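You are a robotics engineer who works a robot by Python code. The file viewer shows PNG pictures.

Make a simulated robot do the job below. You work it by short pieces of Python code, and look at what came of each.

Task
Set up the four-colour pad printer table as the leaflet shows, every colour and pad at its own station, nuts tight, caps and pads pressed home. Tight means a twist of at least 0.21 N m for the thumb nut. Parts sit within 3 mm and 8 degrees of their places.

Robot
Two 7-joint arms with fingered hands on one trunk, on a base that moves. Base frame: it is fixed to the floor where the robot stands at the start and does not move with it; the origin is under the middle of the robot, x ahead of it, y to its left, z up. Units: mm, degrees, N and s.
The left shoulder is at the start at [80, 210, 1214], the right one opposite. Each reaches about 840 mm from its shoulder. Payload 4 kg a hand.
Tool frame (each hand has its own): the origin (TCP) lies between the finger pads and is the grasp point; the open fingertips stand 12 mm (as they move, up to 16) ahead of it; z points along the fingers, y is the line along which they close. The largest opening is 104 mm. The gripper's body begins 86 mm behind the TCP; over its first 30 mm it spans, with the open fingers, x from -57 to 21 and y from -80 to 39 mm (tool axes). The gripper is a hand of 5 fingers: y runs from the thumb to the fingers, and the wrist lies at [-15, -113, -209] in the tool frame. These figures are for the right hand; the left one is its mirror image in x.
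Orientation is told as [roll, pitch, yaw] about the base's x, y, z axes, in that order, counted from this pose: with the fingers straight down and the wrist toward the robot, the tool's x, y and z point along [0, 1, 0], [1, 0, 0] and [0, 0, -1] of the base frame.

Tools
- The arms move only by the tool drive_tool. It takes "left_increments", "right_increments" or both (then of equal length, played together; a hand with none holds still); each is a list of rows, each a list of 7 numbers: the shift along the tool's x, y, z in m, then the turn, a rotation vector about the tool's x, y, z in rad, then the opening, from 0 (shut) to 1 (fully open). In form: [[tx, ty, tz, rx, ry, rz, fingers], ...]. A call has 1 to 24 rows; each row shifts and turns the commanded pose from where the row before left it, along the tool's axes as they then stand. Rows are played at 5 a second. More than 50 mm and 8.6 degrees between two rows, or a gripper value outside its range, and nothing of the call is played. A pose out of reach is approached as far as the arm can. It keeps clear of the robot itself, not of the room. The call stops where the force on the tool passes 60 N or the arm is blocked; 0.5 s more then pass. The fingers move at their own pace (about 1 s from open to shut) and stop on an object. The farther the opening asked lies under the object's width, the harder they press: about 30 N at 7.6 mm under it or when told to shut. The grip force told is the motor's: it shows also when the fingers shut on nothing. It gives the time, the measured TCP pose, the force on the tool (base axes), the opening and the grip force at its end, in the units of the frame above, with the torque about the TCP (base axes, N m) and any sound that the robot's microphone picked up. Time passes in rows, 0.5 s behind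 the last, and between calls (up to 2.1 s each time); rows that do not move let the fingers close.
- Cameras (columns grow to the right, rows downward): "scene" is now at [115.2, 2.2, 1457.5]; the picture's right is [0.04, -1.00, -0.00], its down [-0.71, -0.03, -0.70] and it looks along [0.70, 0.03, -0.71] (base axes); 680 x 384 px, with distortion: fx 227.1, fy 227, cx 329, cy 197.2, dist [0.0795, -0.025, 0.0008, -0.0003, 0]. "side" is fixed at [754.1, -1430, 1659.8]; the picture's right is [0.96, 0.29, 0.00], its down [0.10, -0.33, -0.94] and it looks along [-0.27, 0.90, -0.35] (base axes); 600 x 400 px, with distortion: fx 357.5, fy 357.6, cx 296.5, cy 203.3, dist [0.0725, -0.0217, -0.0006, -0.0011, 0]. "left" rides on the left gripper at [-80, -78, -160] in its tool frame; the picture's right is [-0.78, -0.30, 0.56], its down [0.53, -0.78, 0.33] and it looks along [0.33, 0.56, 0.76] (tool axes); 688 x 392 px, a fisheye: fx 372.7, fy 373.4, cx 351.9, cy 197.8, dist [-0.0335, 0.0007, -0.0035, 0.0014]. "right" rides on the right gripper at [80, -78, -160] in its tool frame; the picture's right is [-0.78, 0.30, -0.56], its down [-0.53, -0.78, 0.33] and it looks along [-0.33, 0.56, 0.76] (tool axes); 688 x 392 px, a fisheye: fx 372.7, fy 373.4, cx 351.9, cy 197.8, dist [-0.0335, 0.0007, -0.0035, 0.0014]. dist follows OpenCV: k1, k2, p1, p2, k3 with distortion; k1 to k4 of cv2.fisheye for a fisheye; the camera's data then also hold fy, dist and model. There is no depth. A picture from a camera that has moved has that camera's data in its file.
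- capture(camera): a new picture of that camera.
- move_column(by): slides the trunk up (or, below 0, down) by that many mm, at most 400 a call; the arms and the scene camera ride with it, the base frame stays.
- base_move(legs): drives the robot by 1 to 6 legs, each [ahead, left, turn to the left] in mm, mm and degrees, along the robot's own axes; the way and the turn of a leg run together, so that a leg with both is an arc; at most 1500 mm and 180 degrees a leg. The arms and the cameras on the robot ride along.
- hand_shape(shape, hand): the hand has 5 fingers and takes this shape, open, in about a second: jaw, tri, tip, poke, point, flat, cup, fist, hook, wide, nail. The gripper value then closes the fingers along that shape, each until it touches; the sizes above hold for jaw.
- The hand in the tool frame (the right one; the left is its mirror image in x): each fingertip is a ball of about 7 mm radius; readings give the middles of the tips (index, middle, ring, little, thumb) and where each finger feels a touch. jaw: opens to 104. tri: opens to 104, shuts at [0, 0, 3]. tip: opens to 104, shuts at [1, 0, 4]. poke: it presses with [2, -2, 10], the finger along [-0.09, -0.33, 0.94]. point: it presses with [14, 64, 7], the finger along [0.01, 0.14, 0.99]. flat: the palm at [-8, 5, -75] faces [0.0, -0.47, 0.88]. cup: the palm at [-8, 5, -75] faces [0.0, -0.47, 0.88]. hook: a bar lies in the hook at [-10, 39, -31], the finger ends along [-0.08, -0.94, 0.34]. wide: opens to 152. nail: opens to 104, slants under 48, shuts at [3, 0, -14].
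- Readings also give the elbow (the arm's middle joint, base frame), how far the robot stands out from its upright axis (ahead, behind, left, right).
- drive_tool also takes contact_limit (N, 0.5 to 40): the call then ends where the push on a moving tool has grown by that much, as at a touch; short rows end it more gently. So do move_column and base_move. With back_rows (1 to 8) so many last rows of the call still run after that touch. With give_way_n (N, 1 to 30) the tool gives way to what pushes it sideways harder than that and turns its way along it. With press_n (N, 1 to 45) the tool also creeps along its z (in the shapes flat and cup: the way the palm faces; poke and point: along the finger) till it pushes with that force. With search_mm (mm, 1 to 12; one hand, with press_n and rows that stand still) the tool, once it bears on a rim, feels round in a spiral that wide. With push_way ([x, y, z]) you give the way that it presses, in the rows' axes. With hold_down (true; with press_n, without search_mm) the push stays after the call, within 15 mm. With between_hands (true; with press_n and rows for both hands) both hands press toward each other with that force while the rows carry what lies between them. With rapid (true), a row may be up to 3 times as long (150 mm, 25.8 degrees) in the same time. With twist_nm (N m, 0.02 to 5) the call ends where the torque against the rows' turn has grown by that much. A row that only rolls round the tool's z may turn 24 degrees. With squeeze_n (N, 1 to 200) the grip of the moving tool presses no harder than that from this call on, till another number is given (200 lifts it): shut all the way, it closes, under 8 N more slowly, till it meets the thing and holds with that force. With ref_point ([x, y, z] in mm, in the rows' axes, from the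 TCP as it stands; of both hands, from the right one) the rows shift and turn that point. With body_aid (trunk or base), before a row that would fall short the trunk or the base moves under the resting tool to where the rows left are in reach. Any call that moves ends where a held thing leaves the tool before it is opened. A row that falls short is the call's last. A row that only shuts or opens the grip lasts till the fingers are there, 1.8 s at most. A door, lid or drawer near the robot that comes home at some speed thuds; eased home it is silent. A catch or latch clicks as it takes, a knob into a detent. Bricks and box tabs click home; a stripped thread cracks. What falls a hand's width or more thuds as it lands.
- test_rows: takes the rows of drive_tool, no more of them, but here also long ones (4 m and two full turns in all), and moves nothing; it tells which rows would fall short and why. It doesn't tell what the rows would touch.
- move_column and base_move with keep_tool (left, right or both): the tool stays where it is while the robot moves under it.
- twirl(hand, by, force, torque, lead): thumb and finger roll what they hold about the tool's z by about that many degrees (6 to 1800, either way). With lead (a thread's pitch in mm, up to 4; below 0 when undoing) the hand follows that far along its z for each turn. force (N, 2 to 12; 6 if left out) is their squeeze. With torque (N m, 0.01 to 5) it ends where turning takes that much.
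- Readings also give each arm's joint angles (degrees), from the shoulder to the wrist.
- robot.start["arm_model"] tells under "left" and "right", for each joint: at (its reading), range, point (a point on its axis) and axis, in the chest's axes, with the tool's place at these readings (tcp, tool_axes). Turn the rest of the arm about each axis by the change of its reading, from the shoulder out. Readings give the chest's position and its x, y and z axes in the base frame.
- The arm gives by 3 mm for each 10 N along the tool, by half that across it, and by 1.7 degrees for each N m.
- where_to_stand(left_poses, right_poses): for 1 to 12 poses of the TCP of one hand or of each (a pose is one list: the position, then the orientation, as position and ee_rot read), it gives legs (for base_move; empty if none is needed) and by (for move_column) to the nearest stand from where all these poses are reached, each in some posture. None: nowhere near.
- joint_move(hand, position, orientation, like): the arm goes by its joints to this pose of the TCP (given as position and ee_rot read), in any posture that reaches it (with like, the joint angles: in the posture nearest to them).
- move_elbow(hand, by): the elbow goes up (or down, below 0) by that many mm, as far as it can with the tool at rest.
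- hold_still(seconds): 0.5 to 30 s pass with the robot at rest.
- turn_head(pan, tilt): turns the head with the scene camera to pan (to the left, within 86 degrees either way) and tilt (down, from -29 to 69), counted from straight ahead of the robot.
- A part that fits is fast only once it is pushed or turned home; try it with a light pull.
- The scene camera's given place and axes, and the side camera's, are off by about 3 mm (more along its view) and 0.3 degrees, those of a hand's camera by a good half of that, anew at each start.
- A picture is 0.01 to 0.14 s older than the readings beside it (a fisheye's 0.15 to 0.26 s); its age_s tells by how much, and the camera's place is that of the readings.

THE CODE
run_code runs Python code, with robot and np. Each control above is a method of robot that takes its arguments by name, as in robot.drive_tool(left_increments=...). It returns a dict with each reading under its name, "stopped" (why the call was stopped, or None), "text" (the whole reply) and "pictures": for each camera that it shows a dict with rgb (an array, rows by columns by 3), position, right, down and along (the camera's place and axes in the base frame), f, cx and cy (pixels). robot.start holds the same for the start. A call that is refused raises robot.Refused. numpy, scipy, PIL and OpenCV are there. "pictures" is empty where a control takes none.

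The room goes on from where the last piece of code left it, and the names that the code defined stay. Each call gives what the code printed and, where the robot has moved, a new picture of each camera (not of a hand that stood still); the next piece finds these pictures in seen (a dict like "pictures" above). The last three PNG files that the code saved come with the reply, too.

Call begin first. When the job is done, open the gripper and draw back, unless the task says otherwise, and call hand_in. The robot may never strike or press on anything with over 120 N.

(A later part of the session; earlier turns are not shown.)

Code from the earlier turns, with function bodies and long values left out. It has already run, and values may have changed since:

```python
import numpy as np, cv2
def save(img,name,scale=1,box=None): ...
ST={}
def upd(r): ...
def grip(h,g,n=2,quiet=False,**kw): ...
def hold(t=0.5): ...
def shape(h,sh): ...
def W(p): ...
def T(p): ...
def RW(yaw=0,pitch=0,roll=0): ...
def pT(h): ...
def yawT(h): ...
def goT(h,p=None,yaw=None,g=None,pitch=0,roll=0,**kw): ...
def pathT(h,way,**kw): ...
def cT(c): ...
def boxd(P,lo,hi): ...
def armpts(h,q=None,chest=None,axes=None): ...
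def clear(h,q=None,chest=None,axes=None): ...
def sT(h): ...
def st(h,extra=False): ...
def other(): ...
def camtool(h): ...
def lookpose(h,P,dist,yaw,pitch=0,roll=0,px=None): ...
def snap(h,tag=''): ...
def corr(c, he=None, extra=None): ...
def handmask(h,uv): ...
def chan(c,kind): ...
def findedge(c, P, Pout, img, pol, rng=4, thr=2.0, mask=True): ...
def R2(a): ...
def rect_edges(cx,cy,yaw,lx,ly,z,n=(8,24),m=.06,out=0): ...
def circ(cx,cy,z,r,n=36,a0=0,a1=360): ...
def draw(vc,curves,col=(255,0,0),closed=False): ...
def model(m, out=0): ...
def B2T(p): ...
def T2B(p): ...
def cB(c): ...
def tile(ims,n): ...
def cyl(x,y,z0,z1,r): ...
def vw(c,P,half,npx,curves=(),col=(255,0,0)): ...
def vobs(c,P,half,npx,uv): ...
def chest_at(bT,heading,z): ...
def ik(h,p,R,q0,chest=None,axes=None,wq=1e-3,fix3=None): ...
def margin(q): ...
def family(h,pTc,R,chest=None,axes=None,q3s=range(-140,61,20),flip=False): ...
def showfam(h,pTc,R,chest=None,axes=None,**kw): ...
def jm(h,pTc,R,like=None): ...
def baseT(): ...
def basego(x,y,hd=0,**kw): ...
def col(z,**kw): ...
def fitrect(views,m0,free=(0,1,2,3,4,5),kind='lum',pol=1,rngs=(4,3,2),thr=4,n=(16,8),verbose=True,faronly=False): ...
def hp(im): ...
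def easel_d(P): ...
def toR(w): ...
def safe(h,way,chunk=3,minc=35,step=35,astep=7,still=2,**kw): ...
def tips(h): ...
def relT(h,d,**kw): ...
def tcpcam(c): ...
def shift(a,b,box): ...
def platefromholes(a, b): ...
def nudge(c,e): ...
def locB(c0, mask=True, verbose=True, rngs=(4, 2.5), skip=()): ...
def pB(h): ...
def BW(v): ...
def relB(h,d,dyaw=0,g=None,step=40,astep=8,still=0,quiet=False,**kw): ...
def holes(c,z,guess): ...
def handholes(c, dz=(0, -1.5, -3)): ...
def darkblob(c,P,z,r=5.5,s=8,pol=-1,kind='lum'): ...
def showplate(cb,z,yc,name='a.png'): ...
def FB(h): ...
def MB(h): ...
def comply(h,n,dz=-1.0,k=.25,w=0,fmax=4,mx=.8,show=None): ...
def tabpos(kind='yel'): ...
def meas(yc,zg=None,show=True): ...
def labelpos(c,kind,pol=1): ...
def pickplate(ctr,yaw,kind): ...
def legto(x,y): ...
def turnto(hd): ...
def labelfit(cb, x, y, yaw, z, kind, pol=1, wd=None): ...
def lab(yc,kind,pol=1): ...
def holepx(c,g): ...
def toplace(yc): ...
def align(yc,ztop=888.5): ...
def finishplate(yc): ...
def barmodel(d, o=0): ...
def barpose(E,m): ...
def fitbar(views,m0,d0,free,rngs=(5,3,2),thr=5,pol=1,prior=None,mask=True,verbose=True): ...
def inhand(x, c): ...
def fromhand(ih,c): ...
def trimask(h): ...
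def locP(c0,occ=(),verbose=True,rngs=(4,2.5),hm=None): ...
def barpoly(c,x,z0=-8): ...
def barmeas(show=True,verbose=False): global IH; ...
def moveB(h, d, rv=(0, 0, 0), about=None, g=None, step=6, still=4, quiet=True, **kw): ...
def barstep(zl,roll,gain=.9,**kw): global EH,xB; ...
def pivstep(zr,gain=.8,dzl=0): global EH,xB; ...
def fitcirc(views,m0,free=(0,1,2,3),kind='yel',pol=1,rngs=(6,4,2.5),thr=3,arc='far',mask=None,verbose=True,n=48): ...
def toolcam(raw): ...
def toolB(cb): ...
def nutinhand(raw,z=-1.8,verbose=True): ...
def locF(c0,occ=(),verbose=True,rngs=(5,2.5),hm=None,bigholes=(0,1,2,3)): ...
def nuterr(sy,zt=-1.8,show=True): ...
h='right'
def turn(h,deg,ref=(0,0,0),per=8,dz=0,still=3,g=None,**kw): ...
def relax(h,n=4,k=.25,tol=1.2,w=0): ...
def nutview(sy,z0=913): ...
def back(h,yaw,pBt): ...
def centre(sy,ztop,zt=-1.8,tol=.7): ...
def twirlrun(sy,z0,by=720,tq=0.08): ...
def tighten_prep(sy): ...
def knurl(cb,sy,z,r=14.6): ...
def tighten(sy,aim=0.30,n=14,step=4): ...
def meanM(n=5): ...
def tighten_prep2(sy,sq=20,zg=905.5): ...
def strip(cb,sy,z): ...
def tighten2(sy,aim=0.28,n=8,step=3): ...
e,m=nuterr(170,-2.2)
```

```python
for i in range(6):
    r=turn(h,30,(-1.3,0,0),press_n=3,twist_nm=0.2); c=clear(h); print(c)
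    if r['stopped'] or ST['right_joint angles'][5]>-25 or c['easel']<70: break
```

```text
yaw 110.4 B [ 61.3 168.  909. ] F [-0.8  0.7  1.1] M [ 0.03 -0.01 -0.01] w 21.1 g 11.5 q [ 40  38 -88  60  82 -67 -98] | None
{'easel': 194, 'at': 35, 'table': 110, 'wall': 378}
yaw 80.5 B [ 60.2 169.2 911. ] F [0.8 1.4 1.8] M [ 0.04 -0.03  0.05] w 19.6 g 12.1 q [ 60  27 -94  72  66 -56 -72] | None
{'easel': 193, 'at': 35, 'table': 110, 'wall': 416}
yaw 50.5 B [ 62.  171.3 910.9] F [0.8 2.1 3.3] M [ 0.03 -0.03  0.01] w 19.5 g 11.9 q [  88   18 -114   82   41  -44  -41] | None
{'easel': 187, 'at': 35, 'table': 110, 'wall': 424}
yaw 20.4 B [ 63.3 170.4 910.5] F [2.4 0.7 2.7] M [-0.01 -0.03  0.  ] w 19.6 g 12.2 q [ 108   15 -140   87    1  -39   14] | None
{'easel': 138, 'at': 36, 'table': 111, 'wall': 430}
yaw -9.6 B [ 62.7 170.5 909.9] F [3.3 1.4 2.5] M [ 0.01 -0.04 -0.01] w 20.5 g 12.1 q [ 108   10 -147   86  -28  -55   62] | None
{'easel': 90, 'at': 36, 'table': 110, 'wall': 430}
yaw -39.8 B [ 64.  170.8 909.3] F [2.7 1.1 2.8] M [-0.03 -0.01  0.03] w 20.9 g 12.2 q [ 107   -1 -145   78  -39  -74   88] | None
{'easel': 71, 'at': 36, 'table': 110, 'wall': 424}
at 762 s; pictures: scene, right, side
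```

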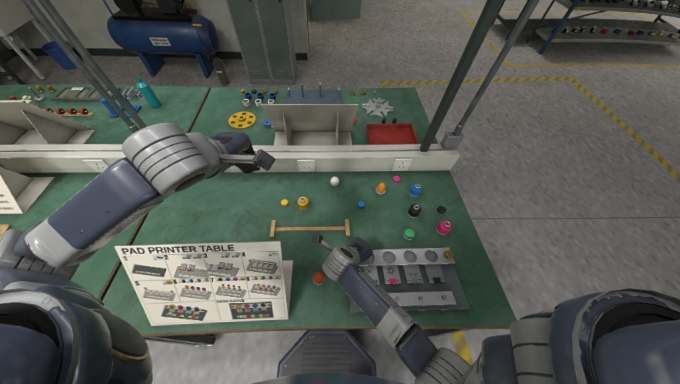

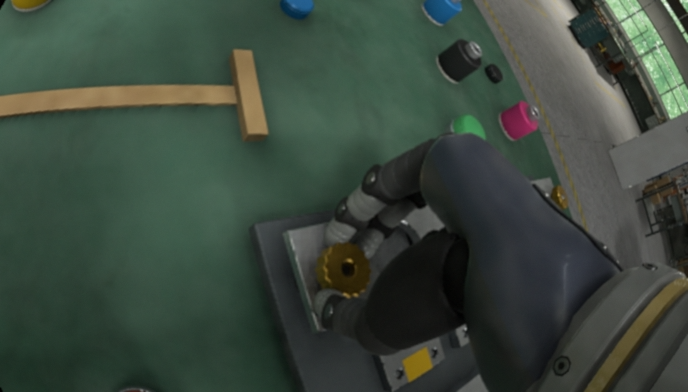

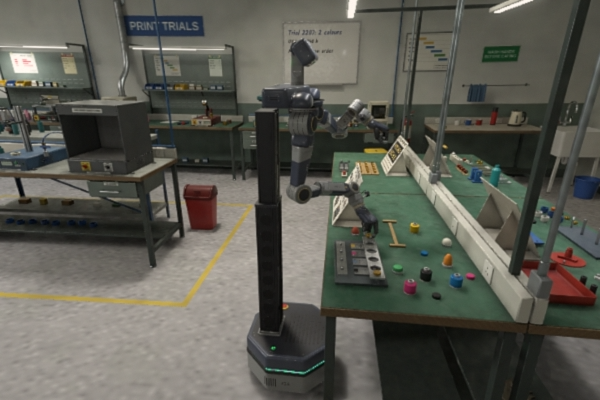

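```python
relax(h,3)
grip(h,0.46,n=4,quiet=True)
cb,m=nutview(170,912)
relB(h,(0,0,30),quiet=True)
for yw in (0,30,60,90,115):
    safe(h,[(B2T((62,168,940)),yw)],minc=40)
    if ST['right_joint angles'][5]>-32 and ST['right_joint angles'][5]<0: upd(robot.move_elbow(hand=h,by=-50)); sT(h)
shape(h,'tip'); grip(h,0.46,n=4,quiet=True)
cb,m=nutview(170,911); save(vw(cb,(62,170,905),40,700,[circ(*m)]),'a.png')
```

```text
relax [ 64.  170.8 909.5] [ 2.8 -0.4  1.7]
relax [ 64.3 170.9 909.8] [ 1.7 -1.1 -0.3]
relax [ 64.4 170.9 909.6] [ 0.9 -1.9  1.1]
nut top z 911.15 free [ 61.8 172.1 913.8  14.5]
min easel 83 | right T [656.7  80.3 941. ] rpy [-0.2, 0.0] -0.3 F [-0.8 -0.2 -0.4] M [-0.    0.04  0.  ] w 47.0 g 0.1 q [  80   22 -129   93  -15  -57   60] elb [ 343. -160. 1186.] {'easel': 110, 'at': 36, 'table': 141, 'wall': 434} | None
   > right_mean force: [-0.3, 0.05, -0.18]
min easel 141 | right T [652.9  82.2 938.1] rpy [0.0, -0.3] 30.2 F [-0.9  0.3 -0.4] M [-0.    0.03 -0.03] w 47.0 g 0.1 q [  67   41 -127   93   10  -37   39] elb [ 403. -227. 1239.] {'easel': 164, 'at': 36, 'table': 137, 'wall': 433} | None
   > right_mean force: [0.34, 0.02, 0.29]
min easel 190 | right T [654.4  81.9 940.9] rpy [0.4, 0.1] 59.8 F [ 0.3  0.  -0.2] M [ 0.02 -0.01  0.  ] w 47.0 g 0.1 q [  42   67 -137   86   40   -9   26] elb [ 535. -235. 1356.] {'easel': 193, 'at': 35, 'table': 141, 'wall': 424} | None
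   > right_mean force: [-0.03, -0.4, -0.2]
right T [654.4  82.  940.7] rpy [0.4, 0.2] 59.9 F [0.2 0.2 0.3] M [-0.02  0.02  0.  ] w 47.0 g 0.0 q [  52   57 -128   86   60  -20   -9] elb [ 481. -246. 1305.] {'easel': 193, 'at': 35, 'table': 141, 'wall': 424} | None
min easel 195 | right T [653.9  83.8 939.7] rpy [-0.1, -0.3] 90.1 F [0.1 0.5 0.5] M [-0.   -0.01  0.02] w 47.0 g 0.1 q [  45   57 -120   75  105  -36  -75] elb [ 503. -229. 1307.] {'easel': 195, 'at': 35, 'table': 139, 'wall': 412} | None
   > right_mean force: [-0.2, -0.17, 0.47]
min easel 195 | right T [655.8  81.6 939.8] rpy [0.0, 0.0] 114.8 F [-0.7  0.4  0.3] M [-0.   -0.01  0.02] w 47.0 g 0.1 q [  36   57 -113   64  111  -55  -99] elb [ 532. -198. 1304.] {'easel': 195, 'at': 35, 'table': 141, 'wall': 382} | None
   > right_mean force: [0.37, -0.06, 0.3]
nut top z 911.79 free [ 62.2 171.2 910.   14.5]
at 783 s; pictures: scene, right, side, a.png
```

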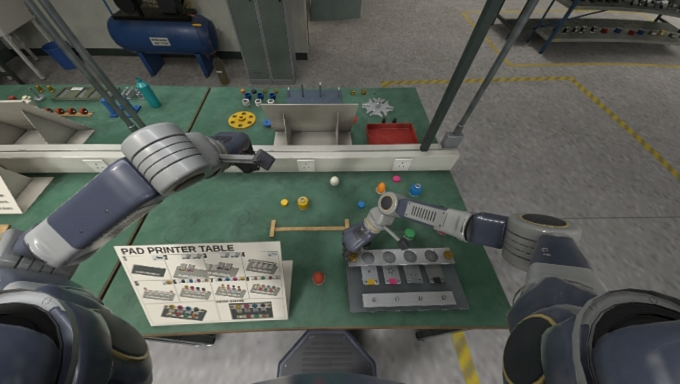

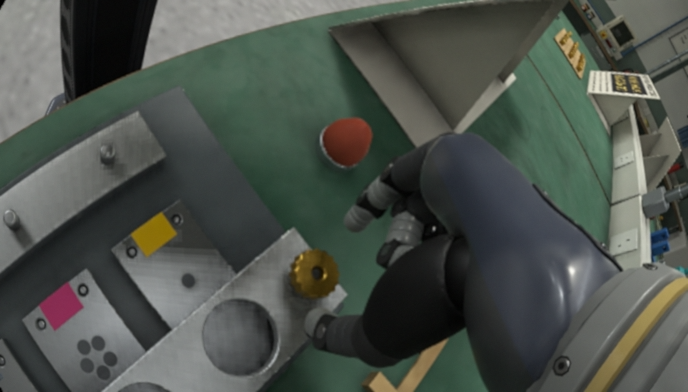

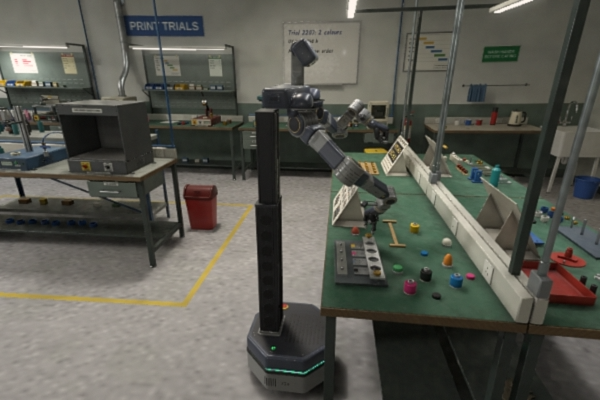

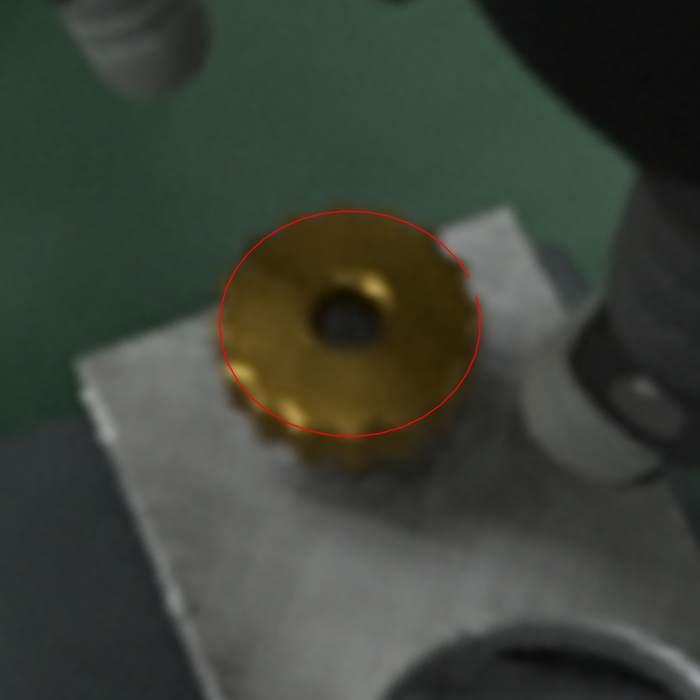

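```python
p,R=toolB(cb); relB(h,np.array([61.6,170,918])-p,step=8,still=3,contact_limit=4)
cb,m=nutview(170,911.5); p,R=toolB(cb); relB(h,np.array([61.6,170,911])-p,step=4,still=3,contact_limit=4)
r,m=twirlrun(170,911.5,by=720)
if not r['stopped']: r,m=twirlrun(170,m[2],by=720)
```

```text
right T [655.8  83.  916.9] rpy [0.0, 0.1] 114.7 F [ 0.4 -0.6 -0.2] M [ 0.02 -0.02 -0.01] w 48.3 g 0.0 q [  34   55 -113   60  112  -54 -102] elb [ 533. -189. 1293.] {'easel': 192, 'at': 35, 'table': 119, 'wall': 374} | None
   > right_mean force: [0.13, 0.1, -0.25]
nut top z 911.83 free [ 61.3 168.9 913.5  14.5]
right T [654.4  82.  912.5] rpy [0.0, 0.1] 114.7 F [ 0.2 -0.  -0.3] M [-0.   -0.01  0.01] w 48.3 g 0.0 q [  34   54 -113   58  112  -54 -103] elb [ 532. -188. 1289.] {'easel': 194, 'at': 35, 'table': 115, 'wall': 371} | None
   > right_mean force: [0.19, 0.09, -0.08]
nut top z 911.57 free [ 61.3 168.9 913.2  14.5]
d [-0.01  0.65 -0.51]
right T [655.9  82.4 910.7] rpy [0.0, 0.1] 114.7 F [ 0.9 -0.4 -0.4] M [-0.02  0.01  0.  ] w 32.2 g 0.2 q [  33   54 -113   58  112  -54 -103] elb [ 532. -183. 1286.] {'easel': 193, 'at': 35, 'table': 112, 'wall': 370} | None
   > right_mean force: [-0.24, 0.08, 0.14]
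   > fingers rolled: 722.0
   > strokes: 18
nut top z 908.58 free [ 61.1 168.8 910.5  14.5]
nut top z 908.65 free [ 61.3 169.3 909.9  14.5]
d [-0.09  0.28 -1.06]
right T [655.   83.2 908. ] rpy [0.0, 0.1] 114.7 F [0.2 0.1 0. ] M [-0.02 -0.01 -0.01] w 33.3 g 0.1 q [  33   54 -113   58  112  -54 -104] elb [ 530. -184. 1285.] {'easel': 192, 'at': 35, 'table': 110, 'wall': 370} | the twist at the wrist rose to the torque asked for
   > right_mean force: [0.37, -1.16, 0.07]
   > fingers rolled: 255.0
   > strokes: 6
   > stopped: the twist at the wrist rose to the torque asked for
nut top z 907.54 free [ 61.4 169.1 908.9  14.5]
at 842 s; pictures: scene, right, side, a.png
```

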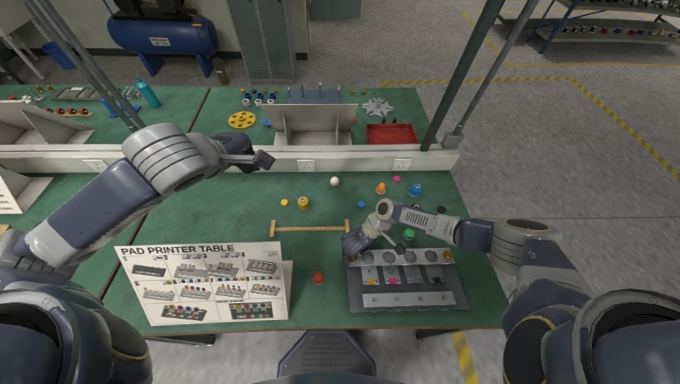

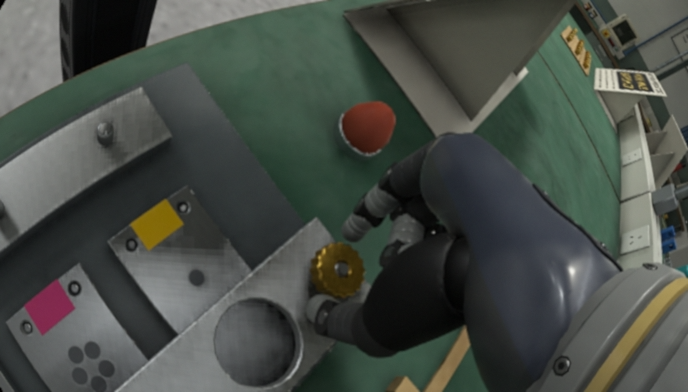

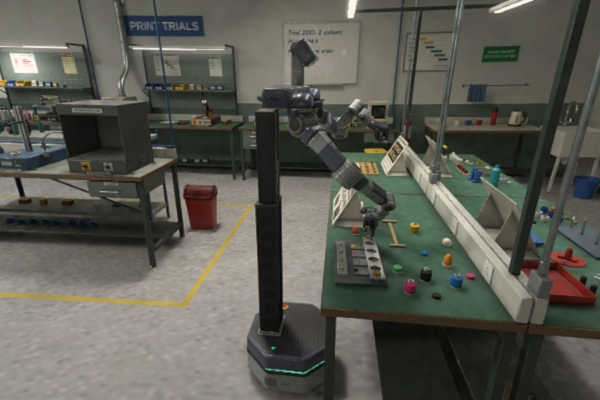

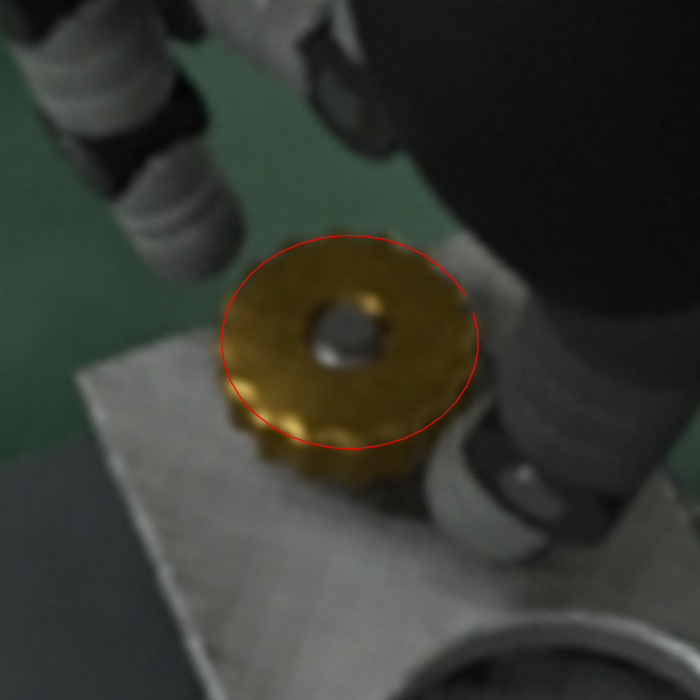

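```python
grip(h,0.46,n=2,quiet=True); relB(h,(0,0,30),quiet=True)
shape(h,'tri'); grip(h,0.46,n=4,quiet=True)
safe(h,[(B2T((62,168,930)),130)])
cb0=tighten_prep2(170,sq=30,zg=905.3)
grip(h,0,n=6)
tighten2(170,aim=0.27,n=14)
```

```text
min easel 193 | right T [655.4  81.2 928.5] rpy [-0.3, 0.2] 130.4 F [-0.  -0.8 -0.4] M [-0.03  0.02  0.  ] w 47.4 g 0.1 q [  28   57 -111   56  112  -64 -113] elb [ 554. -170. 1301.] {'easel': 193, 'at': 35, 'table': 130, 'wall': 358} | None
   > right_mean force: [0.51, -0.31, 0.02]
nut top z 907.49 free [ 61.6 170.5 906.8  14.5]
d [ -0.34  -0.26 -10.81]
nut top z 907.47 free [ 61.6 169.9 907.7  14.5]
d [  0.89   1.24 -10.88]
nut top z 907.72 free [ 61.6 170.1 907.5  14.5]
left [ 0.05 -0.57 -0.81]
right T [655.   82.5 906.9] rpy [-0.3, 0.2] 130.3 F [0.8 1.8 0.7] M [ 0.01 -0.   -0.01] w 21.3 g 12.1 q [  26   54 -110   50  112  -64 -116] elb [ 547. -158. 1287.] {'easel': 191, 'at': 35, 'table': 108, 'wall': 348} | None
   > right_mean force: [-0.5, 0.79, 0.08]
   > right_touch: [[6.6, 12.2, 3.5], [-7.1, 13.6, 3.7], -, -, [0.0, -13.6, 2.5]]
right T [654.9  82.9 906.1] rpy [-0.3, 0.0] 130.3 F [0.4 2.2 0. ] M [ 0.07  0.02 -0.04] w 17.9 g 29.9 q [  26   54 -109   50  112  -64 -116] elb [ 549. -160. 1285.] {'easel': 190, 'at': 35, 'table': 108, 'wall': 347} | None
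   > right_mean force: [0.03, 1.75, 0.09]
   > right_touch: [[7.3, 13.1, 4.0], [-5.0, 14.3, 4.6], -, -, [-0.1, -14.3, 3.4]]
[0.39 1.71 0.09] [ 0.07  0.02 -0.04]
right T [654.9  82.9 906.1] rpy [-0.3, 0.0] 130.3 F [ 1.3  1.8 -0.5] M [ 0.06  0.05 -0.08] w 17.9 g 30.1 q [  26   54 -109   50  112  -64 -116] elb [ 549. -160. 1285.] {'easel': 191, 'at': 35, 'table': 108, 'wall': 347} | None
   > right_mean force: [0.39, 2.49, -0.18]
   > right_touch: [[7.9, 12.4, 5.1], [-5.1, 14.0, 4.0], -, -, [1.6, -14.0, 3.7]]
127.1 F [1.4 5.  0.7] Mz [0.09, -0.09] w 17.2 g 30.5 [[8.9, 17.1, 3.6], [-7.6, 16.9, 4.4], [2.6, -19.1, 2.4]] None []
124.1 F [ 2.1  4.2 -0.5] Mz [-0.03, -0.1] w 17.4 g 30.9 [[8.9, 17.1, 3.6], [-4.6, 16.4, 4.1], [2.2, -19.9, 3.8]] None []
121.6 F [-2.6 -0.5 -1.2] Mz [0.13, 0.16] w 17.4 g 29.9 [[11.3, 15.7, 4.1], [-9.4, 16.7, 4.9], [0.3, -18.8, 2.0]] None []
118.5 F [-2.9  1.   0.1] Mz [0.16, 0.17] w 18.2 g 29.9 [[9.3, 17.4, 4.3], [-11.3, 17.2, 4.6], [0.1, -18.0, 2.3]] None []
115.7 F [-3.  -0.2 -0.4] Mz [0.2, 0.17] w 17.7 g 29.9 [[11.6, 15.5, 3.4], [-11.3, 17.2, 4.6], [0.3, -17.5, 2.6]] None []
112.6 F [-1.3  0.1 -3.5] Mz [0.17, 0.14] w 17.7 g 30.0 [[11.3, 15.0, 2.6], [-11.3, 17.2, 4.6], [-0.5, -18.8, 1.9]] None []
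109.4 F [ 0.6  1.8 -3.7] Mz [0.17, 0.09] w 18.0 g 30.3 [[7.7, 17.3, 4.2], [-11.5, 15.2, 4.1], [2.8, -19.8, 2.7]] None []
106.2 F [0.1 2.6 0.6] Mz [-0.08, -0.06] w 17.2 g 29.6 [[8.3, 18.6, 3.7], [-8.3, 14.7, 3.5], [2.8, -19.8, 2.7]] None []
102.9 F [1.  3.7 0.2] Mz [-0.15, -0.15] w 17.1 g 30.0 [[11.0, 17.6, 4.4], [-8.3, 16.1, 3.4], [0.8, -18.9, 3.2]] None []
100.2 F [0.6 2.6 1.3] Mz [-0.07, -0.08] w 17.1 g 30.2 [[8.7, 16.8, 3.8], [-8.3, 16.1, 3.4], [-1.4, -19.3, 2.8]] None []
97.3 F [0.8 1.7 1.2] Mz [0.02, 0.04] w 17.0 g 30.2 [[11.2, 16.5, 4.4], [-8.3, 16.1, 3.4], [-1.4, -19.3, 2.8]] None []
94.6 F [-1.3  1.3 -0.1] Mz [0.15, 0.17] w 18.0 g 30.0 [[3.7, 17.7, 3.9], [-8.3, 16.1, 3.4], [-0.3, -19.5, 2.9]] None []
91.1 F [ 7.4  2.  -1.9] Mz [-0.15, -0.01] w 16.9 g 30.3 [[4.2, 18.9, 3.5], [-10.7, 12.0, 2.6], [2.9, -18.4, 3.2]] None []
87.8 F [6.7 1.7 0. ] Mz [-0.03, -0.05] w 17.0 g 30.1 [[2.4, 19.7, 3.8], [-10.7, 12.0, 2.6], [-2.7, -16.9, 1.6]] None []
at 874 s; pictures: scene, right, side, a.png
```

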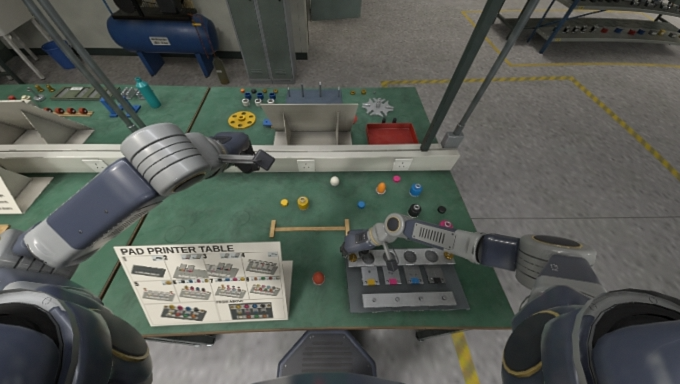

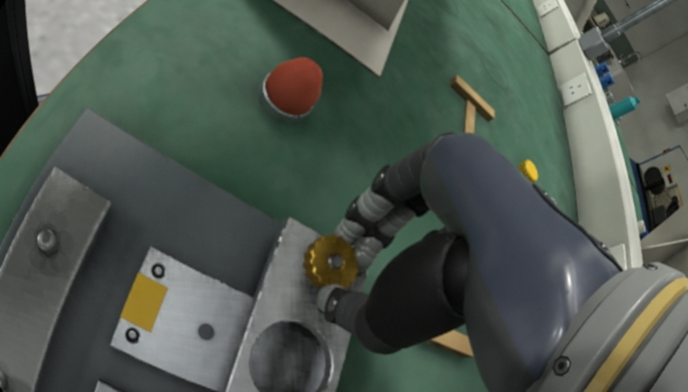

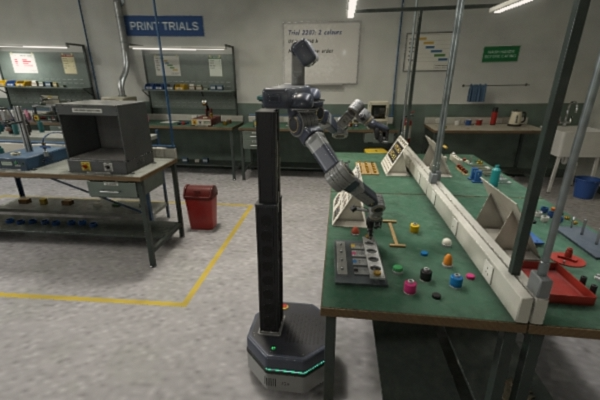

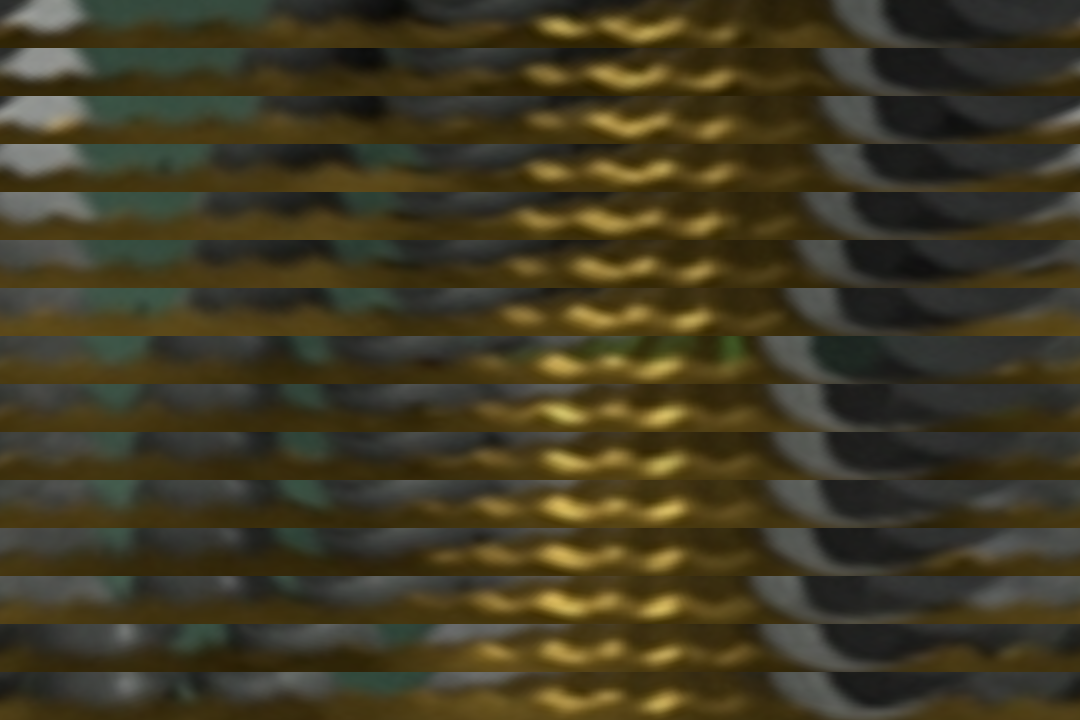

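```python
grip(h,0.46,n=4,quiet=True)
safe(h,[(B2T((62,168,918)),125)])
cb0=tighten_prep2(170,sq=24,zg=905.3)
grip(h,0,n=4)
tighten2(170,aim=0.26,n=7,step=3.5)
```

```text
min easel 190 | right T [651.   82.9 918.9] rpy [0.8, -0.2] 125.7 F [-0.4 -0.3 -0.7] M [-0.01 -0.01  0.01] w 48.8 g 0.1 q [  29   55 -110   55  111  -62 -110] elb [ 544. -174. 1293.] {'easel': 190, 'at': 35, 'table': 118, 'wall': 360} | None
   > right_mean force: [-0.02, 0.08, -0.01]
nut top z 907.86 free [ 61.8 170.9 906.5  14.5]
d [ 4.29 -1.18  0.44]
nut top z 907.38 free [ 61.6 170.7 906.5  14.5]
d [ -0.75  -0.58 -13.2 ]
nut top z 907.49 free [ 61.4 168.8 909.1  14.5]
left [-0.21  0.66 -0.63]
right T [654.4  81.  906.7] rpy [0.8, -0.2] 125.6 F [0.1 1.1 0.4] M [ 0.02  0.03 -0.01] w 23.9 g 12.0 q [  27   54 -110   51  112  -62 -113] elb [ 545. -164. 1288.] {'easel': 192, 'at': 35, 'table': 106, 'wall': 351} | None
   > right_mean force: [-0.3, 0.59, 0.13]
   > right_touch: [[6.6, 12.8, 3.9], [-7.3, 15.2, 3.2], -, -, [0.5, -13.6, 2.1]]
right T [654.5  81.2 906.6] rpy [0.8, -0.2] 125.6 F [ 1.6  1.2 -0.7] M [ 0.03 -0.01 -0.03] w 21.2 g 23.6 q [  27   54 -110   51  112  -62 -112] elb [ 547. -164. 1288.] {'easel': 192, 'at': 35, 'table': 106, 'wall': 351} | None
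   > right_mean force: [-0.36, 1.13, 0.29]
   > right_touch: [[8.5, 12.3, 4.0], [-6.8, 14.7, 3.4], -, -, [0.2, -13.3, 3.1]]
[-0.12  1.18  0.29] [ 0.03 -0.01 -0.03]
right T [654.2  81.9 905.1] rpy [0.6, -0.2] 125.5 F [2.2 1.6 1.2] M [ 0.02 -0.02 -0.03] w 21.2 g 24.0 q [  27   54 -110   51  112  -62 -112] elb [ 547. -164. 1288.] {'easel': 192, 'at': 35, 'table': 106, 'wall': 351} | None
   > right_mean force: [1.48, 1.87, 1.26]
   > right_touch: [[7.2, 13.1, 4.2], [-7.5, 15.4, 3.5], -, -, [-0.3, -14.3, 2.7]]
122.4 F [0.6 2.9 0.3] Mz [0.02, 0.01] w 21.0 g 24.0 [[10.2, 15.6, 3.8], [-7.8, 18.9, 3.3], [-0.2, -17.7, 2.6]] None []
119.0 F [-1.5 -0.6 -0.5] Mz [0.06, 0.08] w 20.9 g 24.0 [[10.2, 15.6, 3.8], [-10.0, 18.2, 3.5], [-0.2, -17.7, 2.6]] None []
115.6 F [-2.  -0.  -0.1] Mz [0.1, 0.1] w 20.4 g 23.9 [[8.9, 15.8, 4.1], [-10.0, 18.2, 3.5], [-0.2, -17.7, 2.6]] None []
111.8 F [-1.2 -0.5 -1. ] Mz [0.11, 0.11] w 20.3 g 23.6 [[8.9, 15.8, 4.1], [-10.0, 18.2, 3.5], [0.8, -18.3, 3.2]] None []
108.7 F [-2.7 -0.3  0.9] Mz [0.13, 0.09] w 20.3 g 23.8 [[8.9, 15.8, 4.1], [-10.0, 18.2, 3.5], [0.8, -18.3, 3.2]] None []
105.1 F [-1.7  0.6  0.1] Mz [0.09, 0.1] w 20.3 g 23.9 [[8.9, 15.8, 4.1], [-8.7, 19.1, 4.3], [0.3, -18.0, 3.0]] None []
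101.6 F [-1.9  0.1 -0.3] Mz [0.15, 0.17] w 19.8 g 24.1 [[9.2, 15.2, 3.3], [-8.7, 19.1, 4.3], [-1.2, -18.1, 1.8]] None []
at 896 s; pictures: scene, right, side, a.png
```

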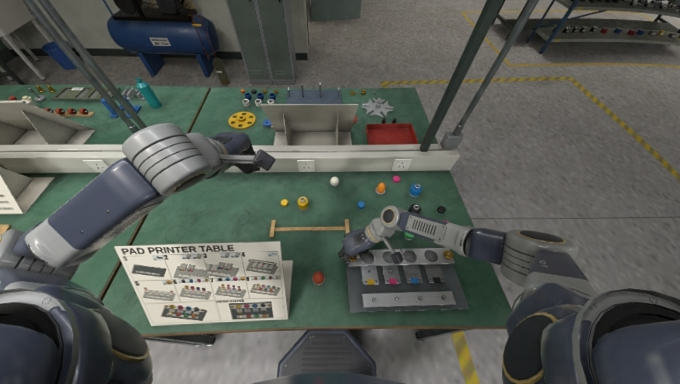

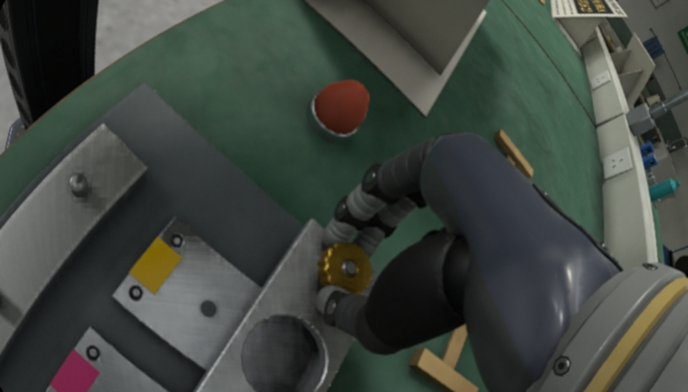

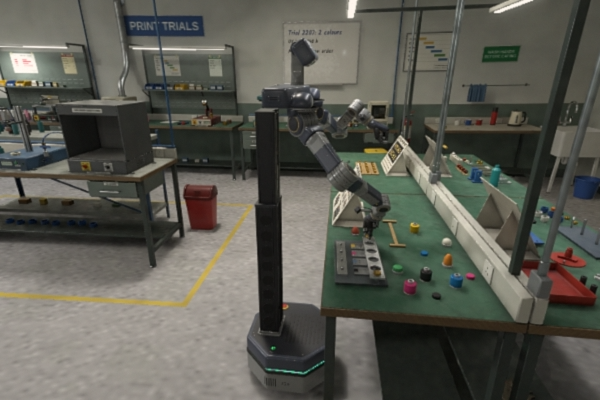

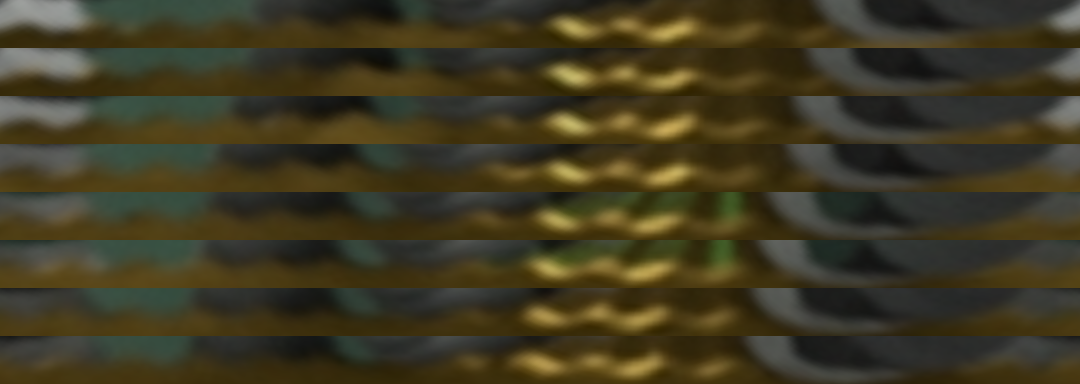

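```python
tighten2(170,aim=0.27,n=8,step=3.5)
```

```text
98.0 F [-0.6 -1.1  0.5] Mz [0.19, 0.14] w 19.9 g 23.6 [[8.7, 15.5, 3.7], [-9.1, 18.8, 3.4], [-1.2, -18.1, 1.8]] None []
94.8 F [-1.5  0.3  0.9] Mz [0.18, 0.15] w 20.0 g 24.3 [[9.2, 15.9, 4.0], [-9.1, 18.8, 3.4], [1.6, -17.8, 2.9]] None []
90.9 F [-0.7  1.   0.7] Mz [0.22, 0.2] w 20.0 g 24.0 [[9.5, 14.1, 4.5], [-9.1, 18.8, 3.4], [1.6, -17.8, 2.9]] None []
87.9 F [-1.9 -0.7  1.5] Mz [0.16, 0.18] w 20.0 g 24.1 [[9.5, 14.1, 4.5], [-9.1, 18.8, 3.4], [-0.1, -18.3, 3.1]] None []
84.0 F [-1.8 -0.4  0. ] Mz [0.23, 0.22] w 20.0 g 23.8 [[9.5, 14.1, 4.5], [-9.1, 18.8, 3.4], [-0.1, -18.3, 3.1]] None []
80.9 F [-2.7  0.3  0.7] Mz [0.19, 0.16] w 20.0 g 24.3 [[9.5, 14.1, 4.5], [-9.1, 18.8, 3.4], [-0.1, -18.3, 3.1]] None []
77.1 F [-4.  11.1  2.1] Mz [0.09, 0.08] w 7.7 g 24.1 [[8.6, 9.5, 3.1], [-8.3, 14.1, 3.8], [13.1, 2.9, -3.9]] None []
at 904 s; pictures: scene, right, side, a.png
```

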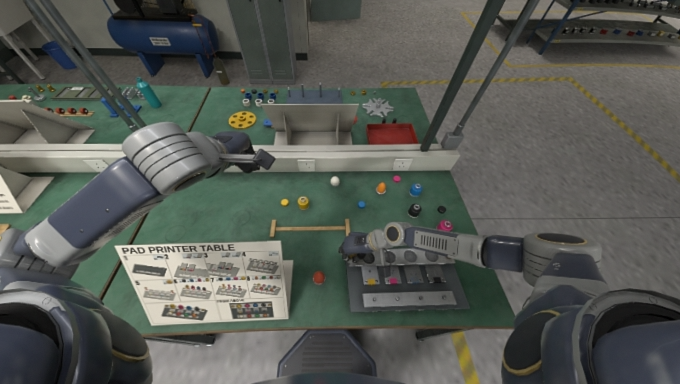

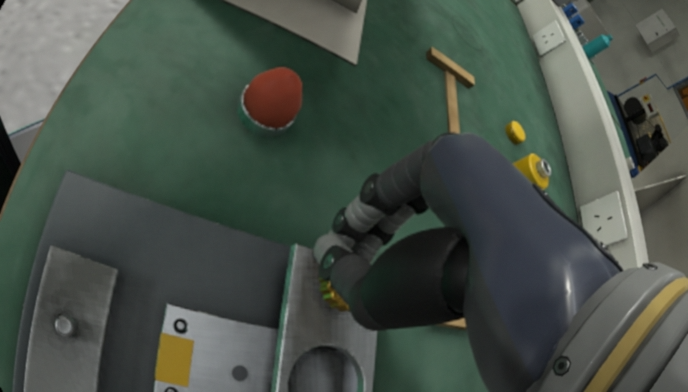

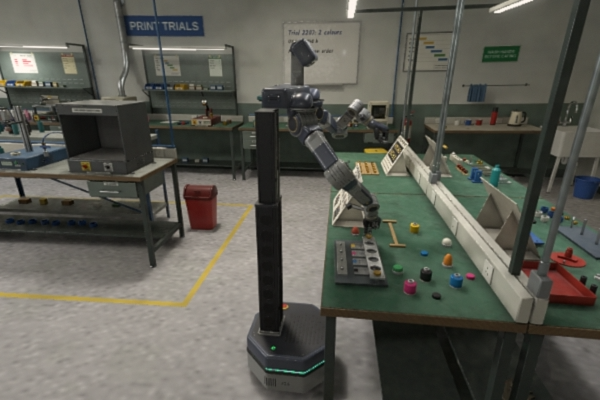

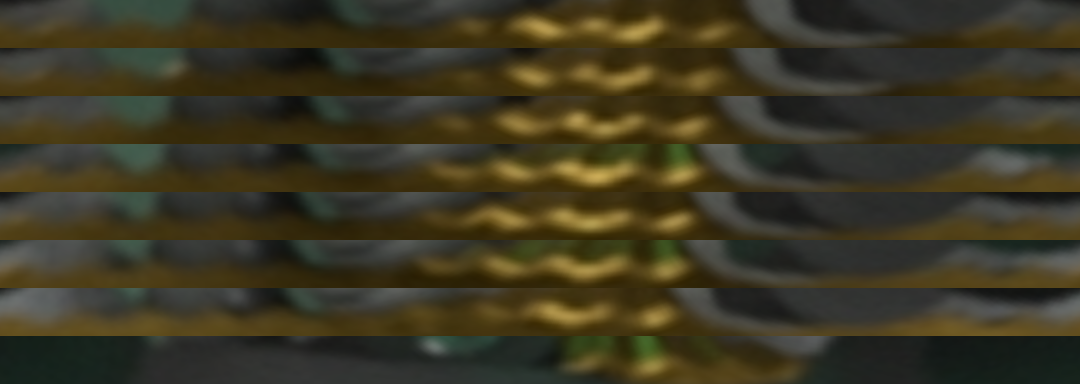

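```python
F=T(ST['right_force']); d=F/np.linalg.norm(F)*3; d[2]=3
relT(h,d,still=2)
relB(h,(0,0,28),step=7,still=2,contact_limit=10)
shape(h,'tip'); grip(h,0.46,n=4,quiet=True); tips(h)
safe(h,[(B2T((62,168,930)),130)])
for zt in (918,906.5):
    cb,m=nutview(170,907.5); p,R=toolB(cb); relB(h,np.array([61.6,170,zt])-p,step=5,still=4,contact_limit=4,quiet=True)
cb,m=nutview(170,907.5); p,R=toolB(cb); print(p); sT(h)
S0=strip(cb,170,907.5)
```

```text
right T [650.2  92.2 907.8] rpy [0.8, 0.2] 77.1 F [-1.8 11.2 -4.9] M [ 0.02 -0.01  0.04] w 4.4 g 23.9 q [  45   55 -126   74  101  -23  -61] elb [ 500. -224. 1296.] {'easel': 185, 'at': 35, 'table': 107, 'wall': 420} | None
   > right_mean force: [-3.63, 10.68, -5.06]
   > right_touch: [-, [-9.0, 6.9, 4.3], -, -, -]
right T [652.5  88.3 917.1] rpy [0.8, -0.2] 76.8 F [1.1 0.7 0.3] M [0.01 0.02 0.04] w 1.6 g 24.1 q [  45   56 -126   76  100  -23  -59] elb [ 503. -228. 1303.] {'easel': 189, 'at': 35, 'table': 118, 'wall': 419} | stopped in row 3 (right hand): the held thing left the tool; the commanded pose is now the measured one
   > stopped in row 3 (right hand): the held thing left the tool; the commanded pose is now the measured one
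[[-0.6, 30.1, 4.4], [-7.4, -3.2, -47.4], [-25.2, -7.1, -55.4], [-36.9, -8.1, -62.2], [0.3, -32.4, 2.9]]
min easel 190 | right T [655.5  83.3 931.3] rpy [-0.4, -0.1] 129.9 F [ 0.6  0.5 -0.8] M [-0.03 -0.01  0.  ] w 47.7 g 0.1 q [  28   57 -110   56  111  -64 -112] elb [ 550. -172. 1300.] {'easel': 192, 'at': 35, 'table': 131, 'wall': 358} | None
   > right_mean force: [-0.57, 0.32, 0.15]
nut top z 907.61 free [ 61.8 170.8 906.5  14.5]
nut top z 907.5 free [ 61.4 169.6 908.1  14.5]
nut top z 907.37 free [ 61.2 168.  910.1  14.5]
[ 61.86 171.04 906.59]
right T [654.8  84.3 907.1] rpy [-0.5, -0.1] 129.8 F [ 0.4 -0.7 -0.5] M [0.01 0.01 0.  ] w 47.7 g 0.0 q [  26   54 -110   50  113  -63 -116] elb [ 549. -158. 1290.] {'easel': 190, 'at': 35, 'table': 107, 'wall': 348} | None
   > right_mean force: [0.22, -0.18, 0.06]
at 915 s; pictures: scene, right, side
```

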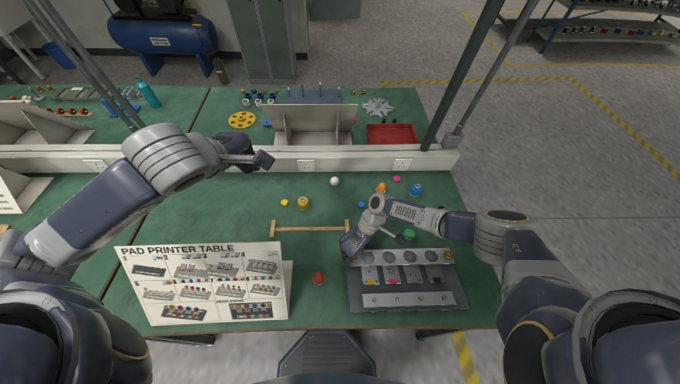

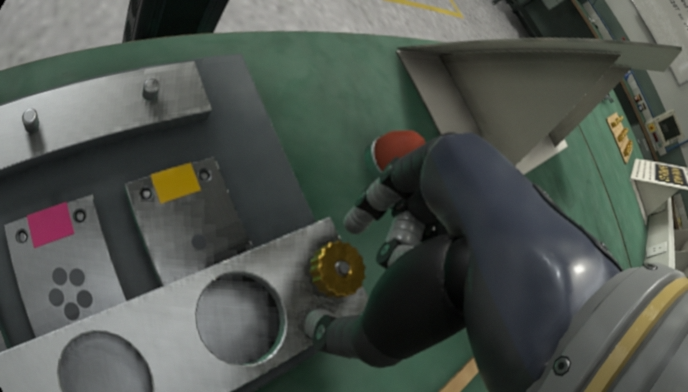

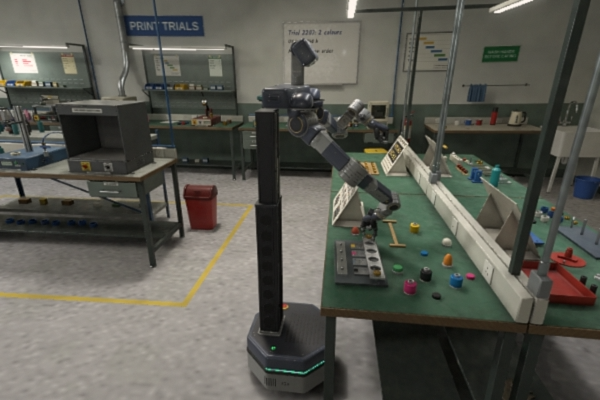

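```python
relB(h,(0,-.8,-.5),still=3,quiet=True,squeeze_n=200)
r=upd(robot.twirl(hand=h,by=90,force=12,torque=0.28,lead=1.25)); sT(h)
cb,m=nutview(170,907.5); S1=strip(cb,170,907.5); save(np.vstack([S0,S1]),'a.png')
```

```text
right T [655.7  83.6 907.4] rpy [0.0, -0.3] 128.5 F [-0.4  0.8  1.6] M [0.03 0.   0.01] w 48.2 g 0.0 q [  26   53 -107   50  110  -64 -115] elb [ 544. -161. 1282.] {'easel': 191, 'at': 35, 'table': 107, 'wall': 347} | the twist at the wrist rose to the torque asked for
   > fingers rolled: 61.0
   > strokes: 2
   > stopped: the twist at the wrist rose to the torque asked for
nut top z 907.78 free [ 61.2 168.5 909.8  14.5]
at 937 s; pictures: scene, side, a.png
```

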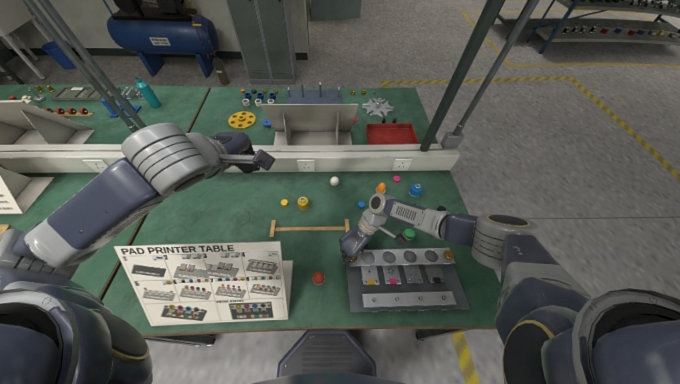

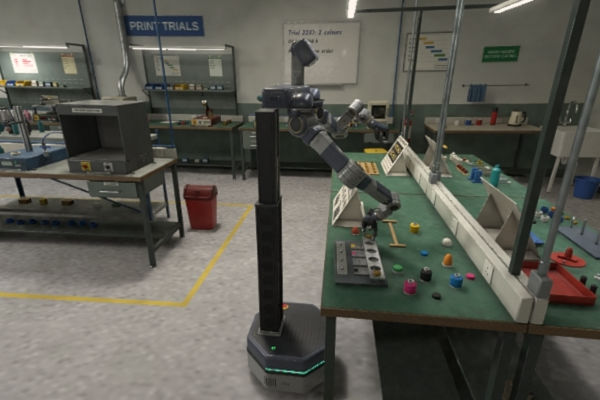

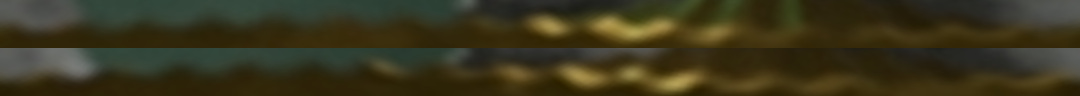

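```python
p,R=toolB(cb); d=np.array([61.6,170,906.2])-p; print(d)
if np.abs(d).max()>.9: relB(h,d,still=3,quiet=True)
r=upd(robot.twirl(hand=h,by=60,force=12,torque=0.30,lead=1.25)); sT(h)
cb,m=nutview(170,907.5); S2=strip(cb,170,907.5); save(np.vstack([S0,S1,S2]),'a.png')
```

```text
[-0.85 -0.86  0.03]
right T [646.6  88.6 906.1] rpy [-0.1, -1.1] 148.7 F [1.  0.  0.3] M [ 0.04  0.   -0.03] w 47.4 g 0.1 q [  18   50  -97   43  100  -78 -128] elb [ 550. -121. 1269.] {'easel': 183, 'at': 35, 'table': 104, 'wall': 331} | it turns too hard, or the strokes slip, at about 0.29 N m
   > right_touch: [-, -, -, -, [1.1, -24.3, 2.7]]
   > fingers rolled: 43.0
   > strokes: 2
   > stopped: it turns too hard, or the strokes slip, at about 0.29 N m
nut top z 909.14 free [ 61.2 171.9 906.4  14.5]
at 993 s; pictures: scene, right, side, a.png
```

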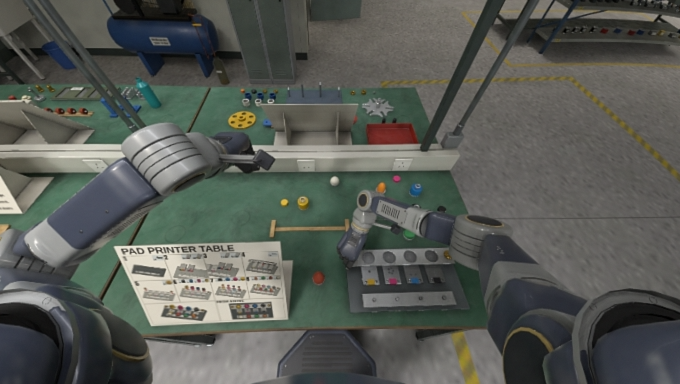

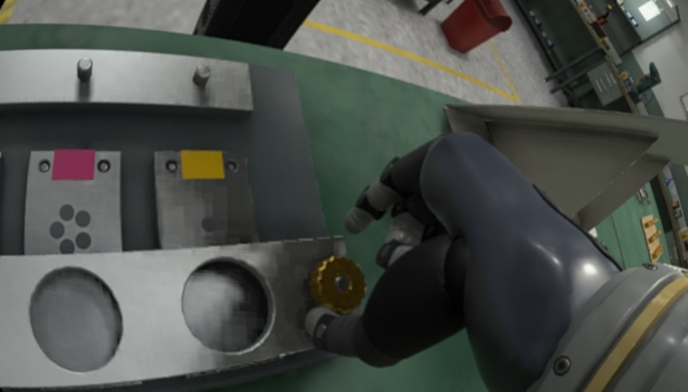

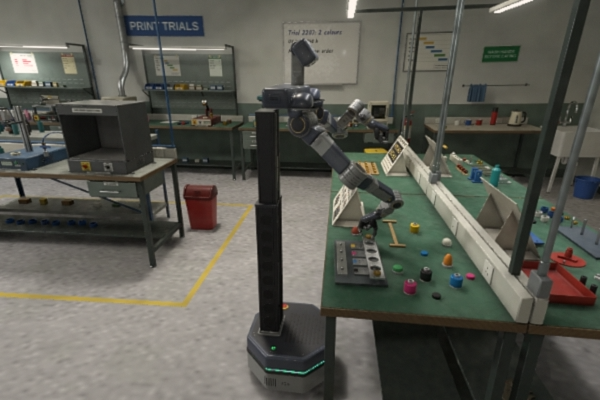

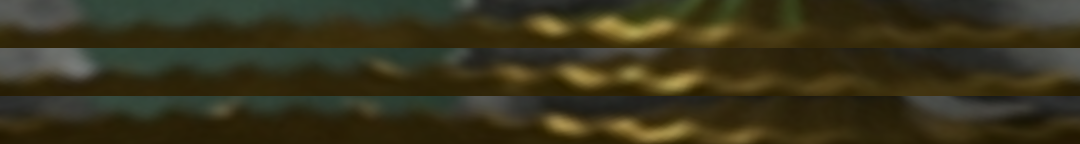

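```python
relB(h,(5,-4,0),still=2,quiet=True); relB(h,(0,0,15),still=2,quiet=True)
safe(h,[(B2T((62,168,922)),128.5)])
for zt in (915,906.2):
    cb,m=nutview(170,907.5); p,R=toolB(cb); relB(h,np.array([61.6,170,zt])-p,step=5,still=4,contact_limit=4,quiet=True)
cb,m=nutview(170,907.5); p,R=toolB(cb); d=np.array([61.6,170,906.2])-p; print(d); S3=strip(cb,170,907.5)
if np.abs(d).max()>.9: relB(h,d,still=3,quiet=True)
r=upd(robot.twirl(hand=h,by=60,force=12,torque=0.26,lead=1.25)); sT(h)
cb,m=nutview(170,907.5); S4=strip(cb,170,907.5); save(np.vstack([S0,S1,S2,S3,S4]),'a.png')
```

```text
min easel 192 | right T [655.8  82.9 921.6] rpy [0.1, -0.2] 128.4 F [-0.1  0.1 -0.4] M [-0.02  0.04 -0.01] w 48.4 g 0.2 q [  30   50  -99   54   99  -69 -111] elb [ 525. -163. 1266.] {'easel': 192, 'at': 35, 'table': 122, 'wall': 354} | None
   > right_mean force: [0.17, -0.25, 0.31]
nut top z 907.75 free [ 61.1 169.5 908.6  14.5]
nut top z 907.59 free [ 61.3 169.8 907.9  14.5]
nut top z 907.75 free [ 61.  167.7 910.7  14.5]
[-0.19  0.18  0.11]
right T [655.7  81.4 906.5] rpy [0.1, -0.2] 128.7 F [ 0.4 -0.2  0. ] M [-0.   -0.02  0.02] w 45.9 g 0.0 q [  28   47  -97   50   98  -70 -114] elb [ 524. -157. 1260.] {'easel': 193, 'at': 35, 'table': 106, 'wall': 347} | the twist at the wrist rose to the torque asked for
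   > fingers rolled: 43.0
   > strokes: 2
   > stopped: the twist at the wrist rose to the torque asked for
nut top z 907.63 free [ 61.1 169.  908.9  14.5]
at 1019 s; pictures: scene, right, side, a.png
```

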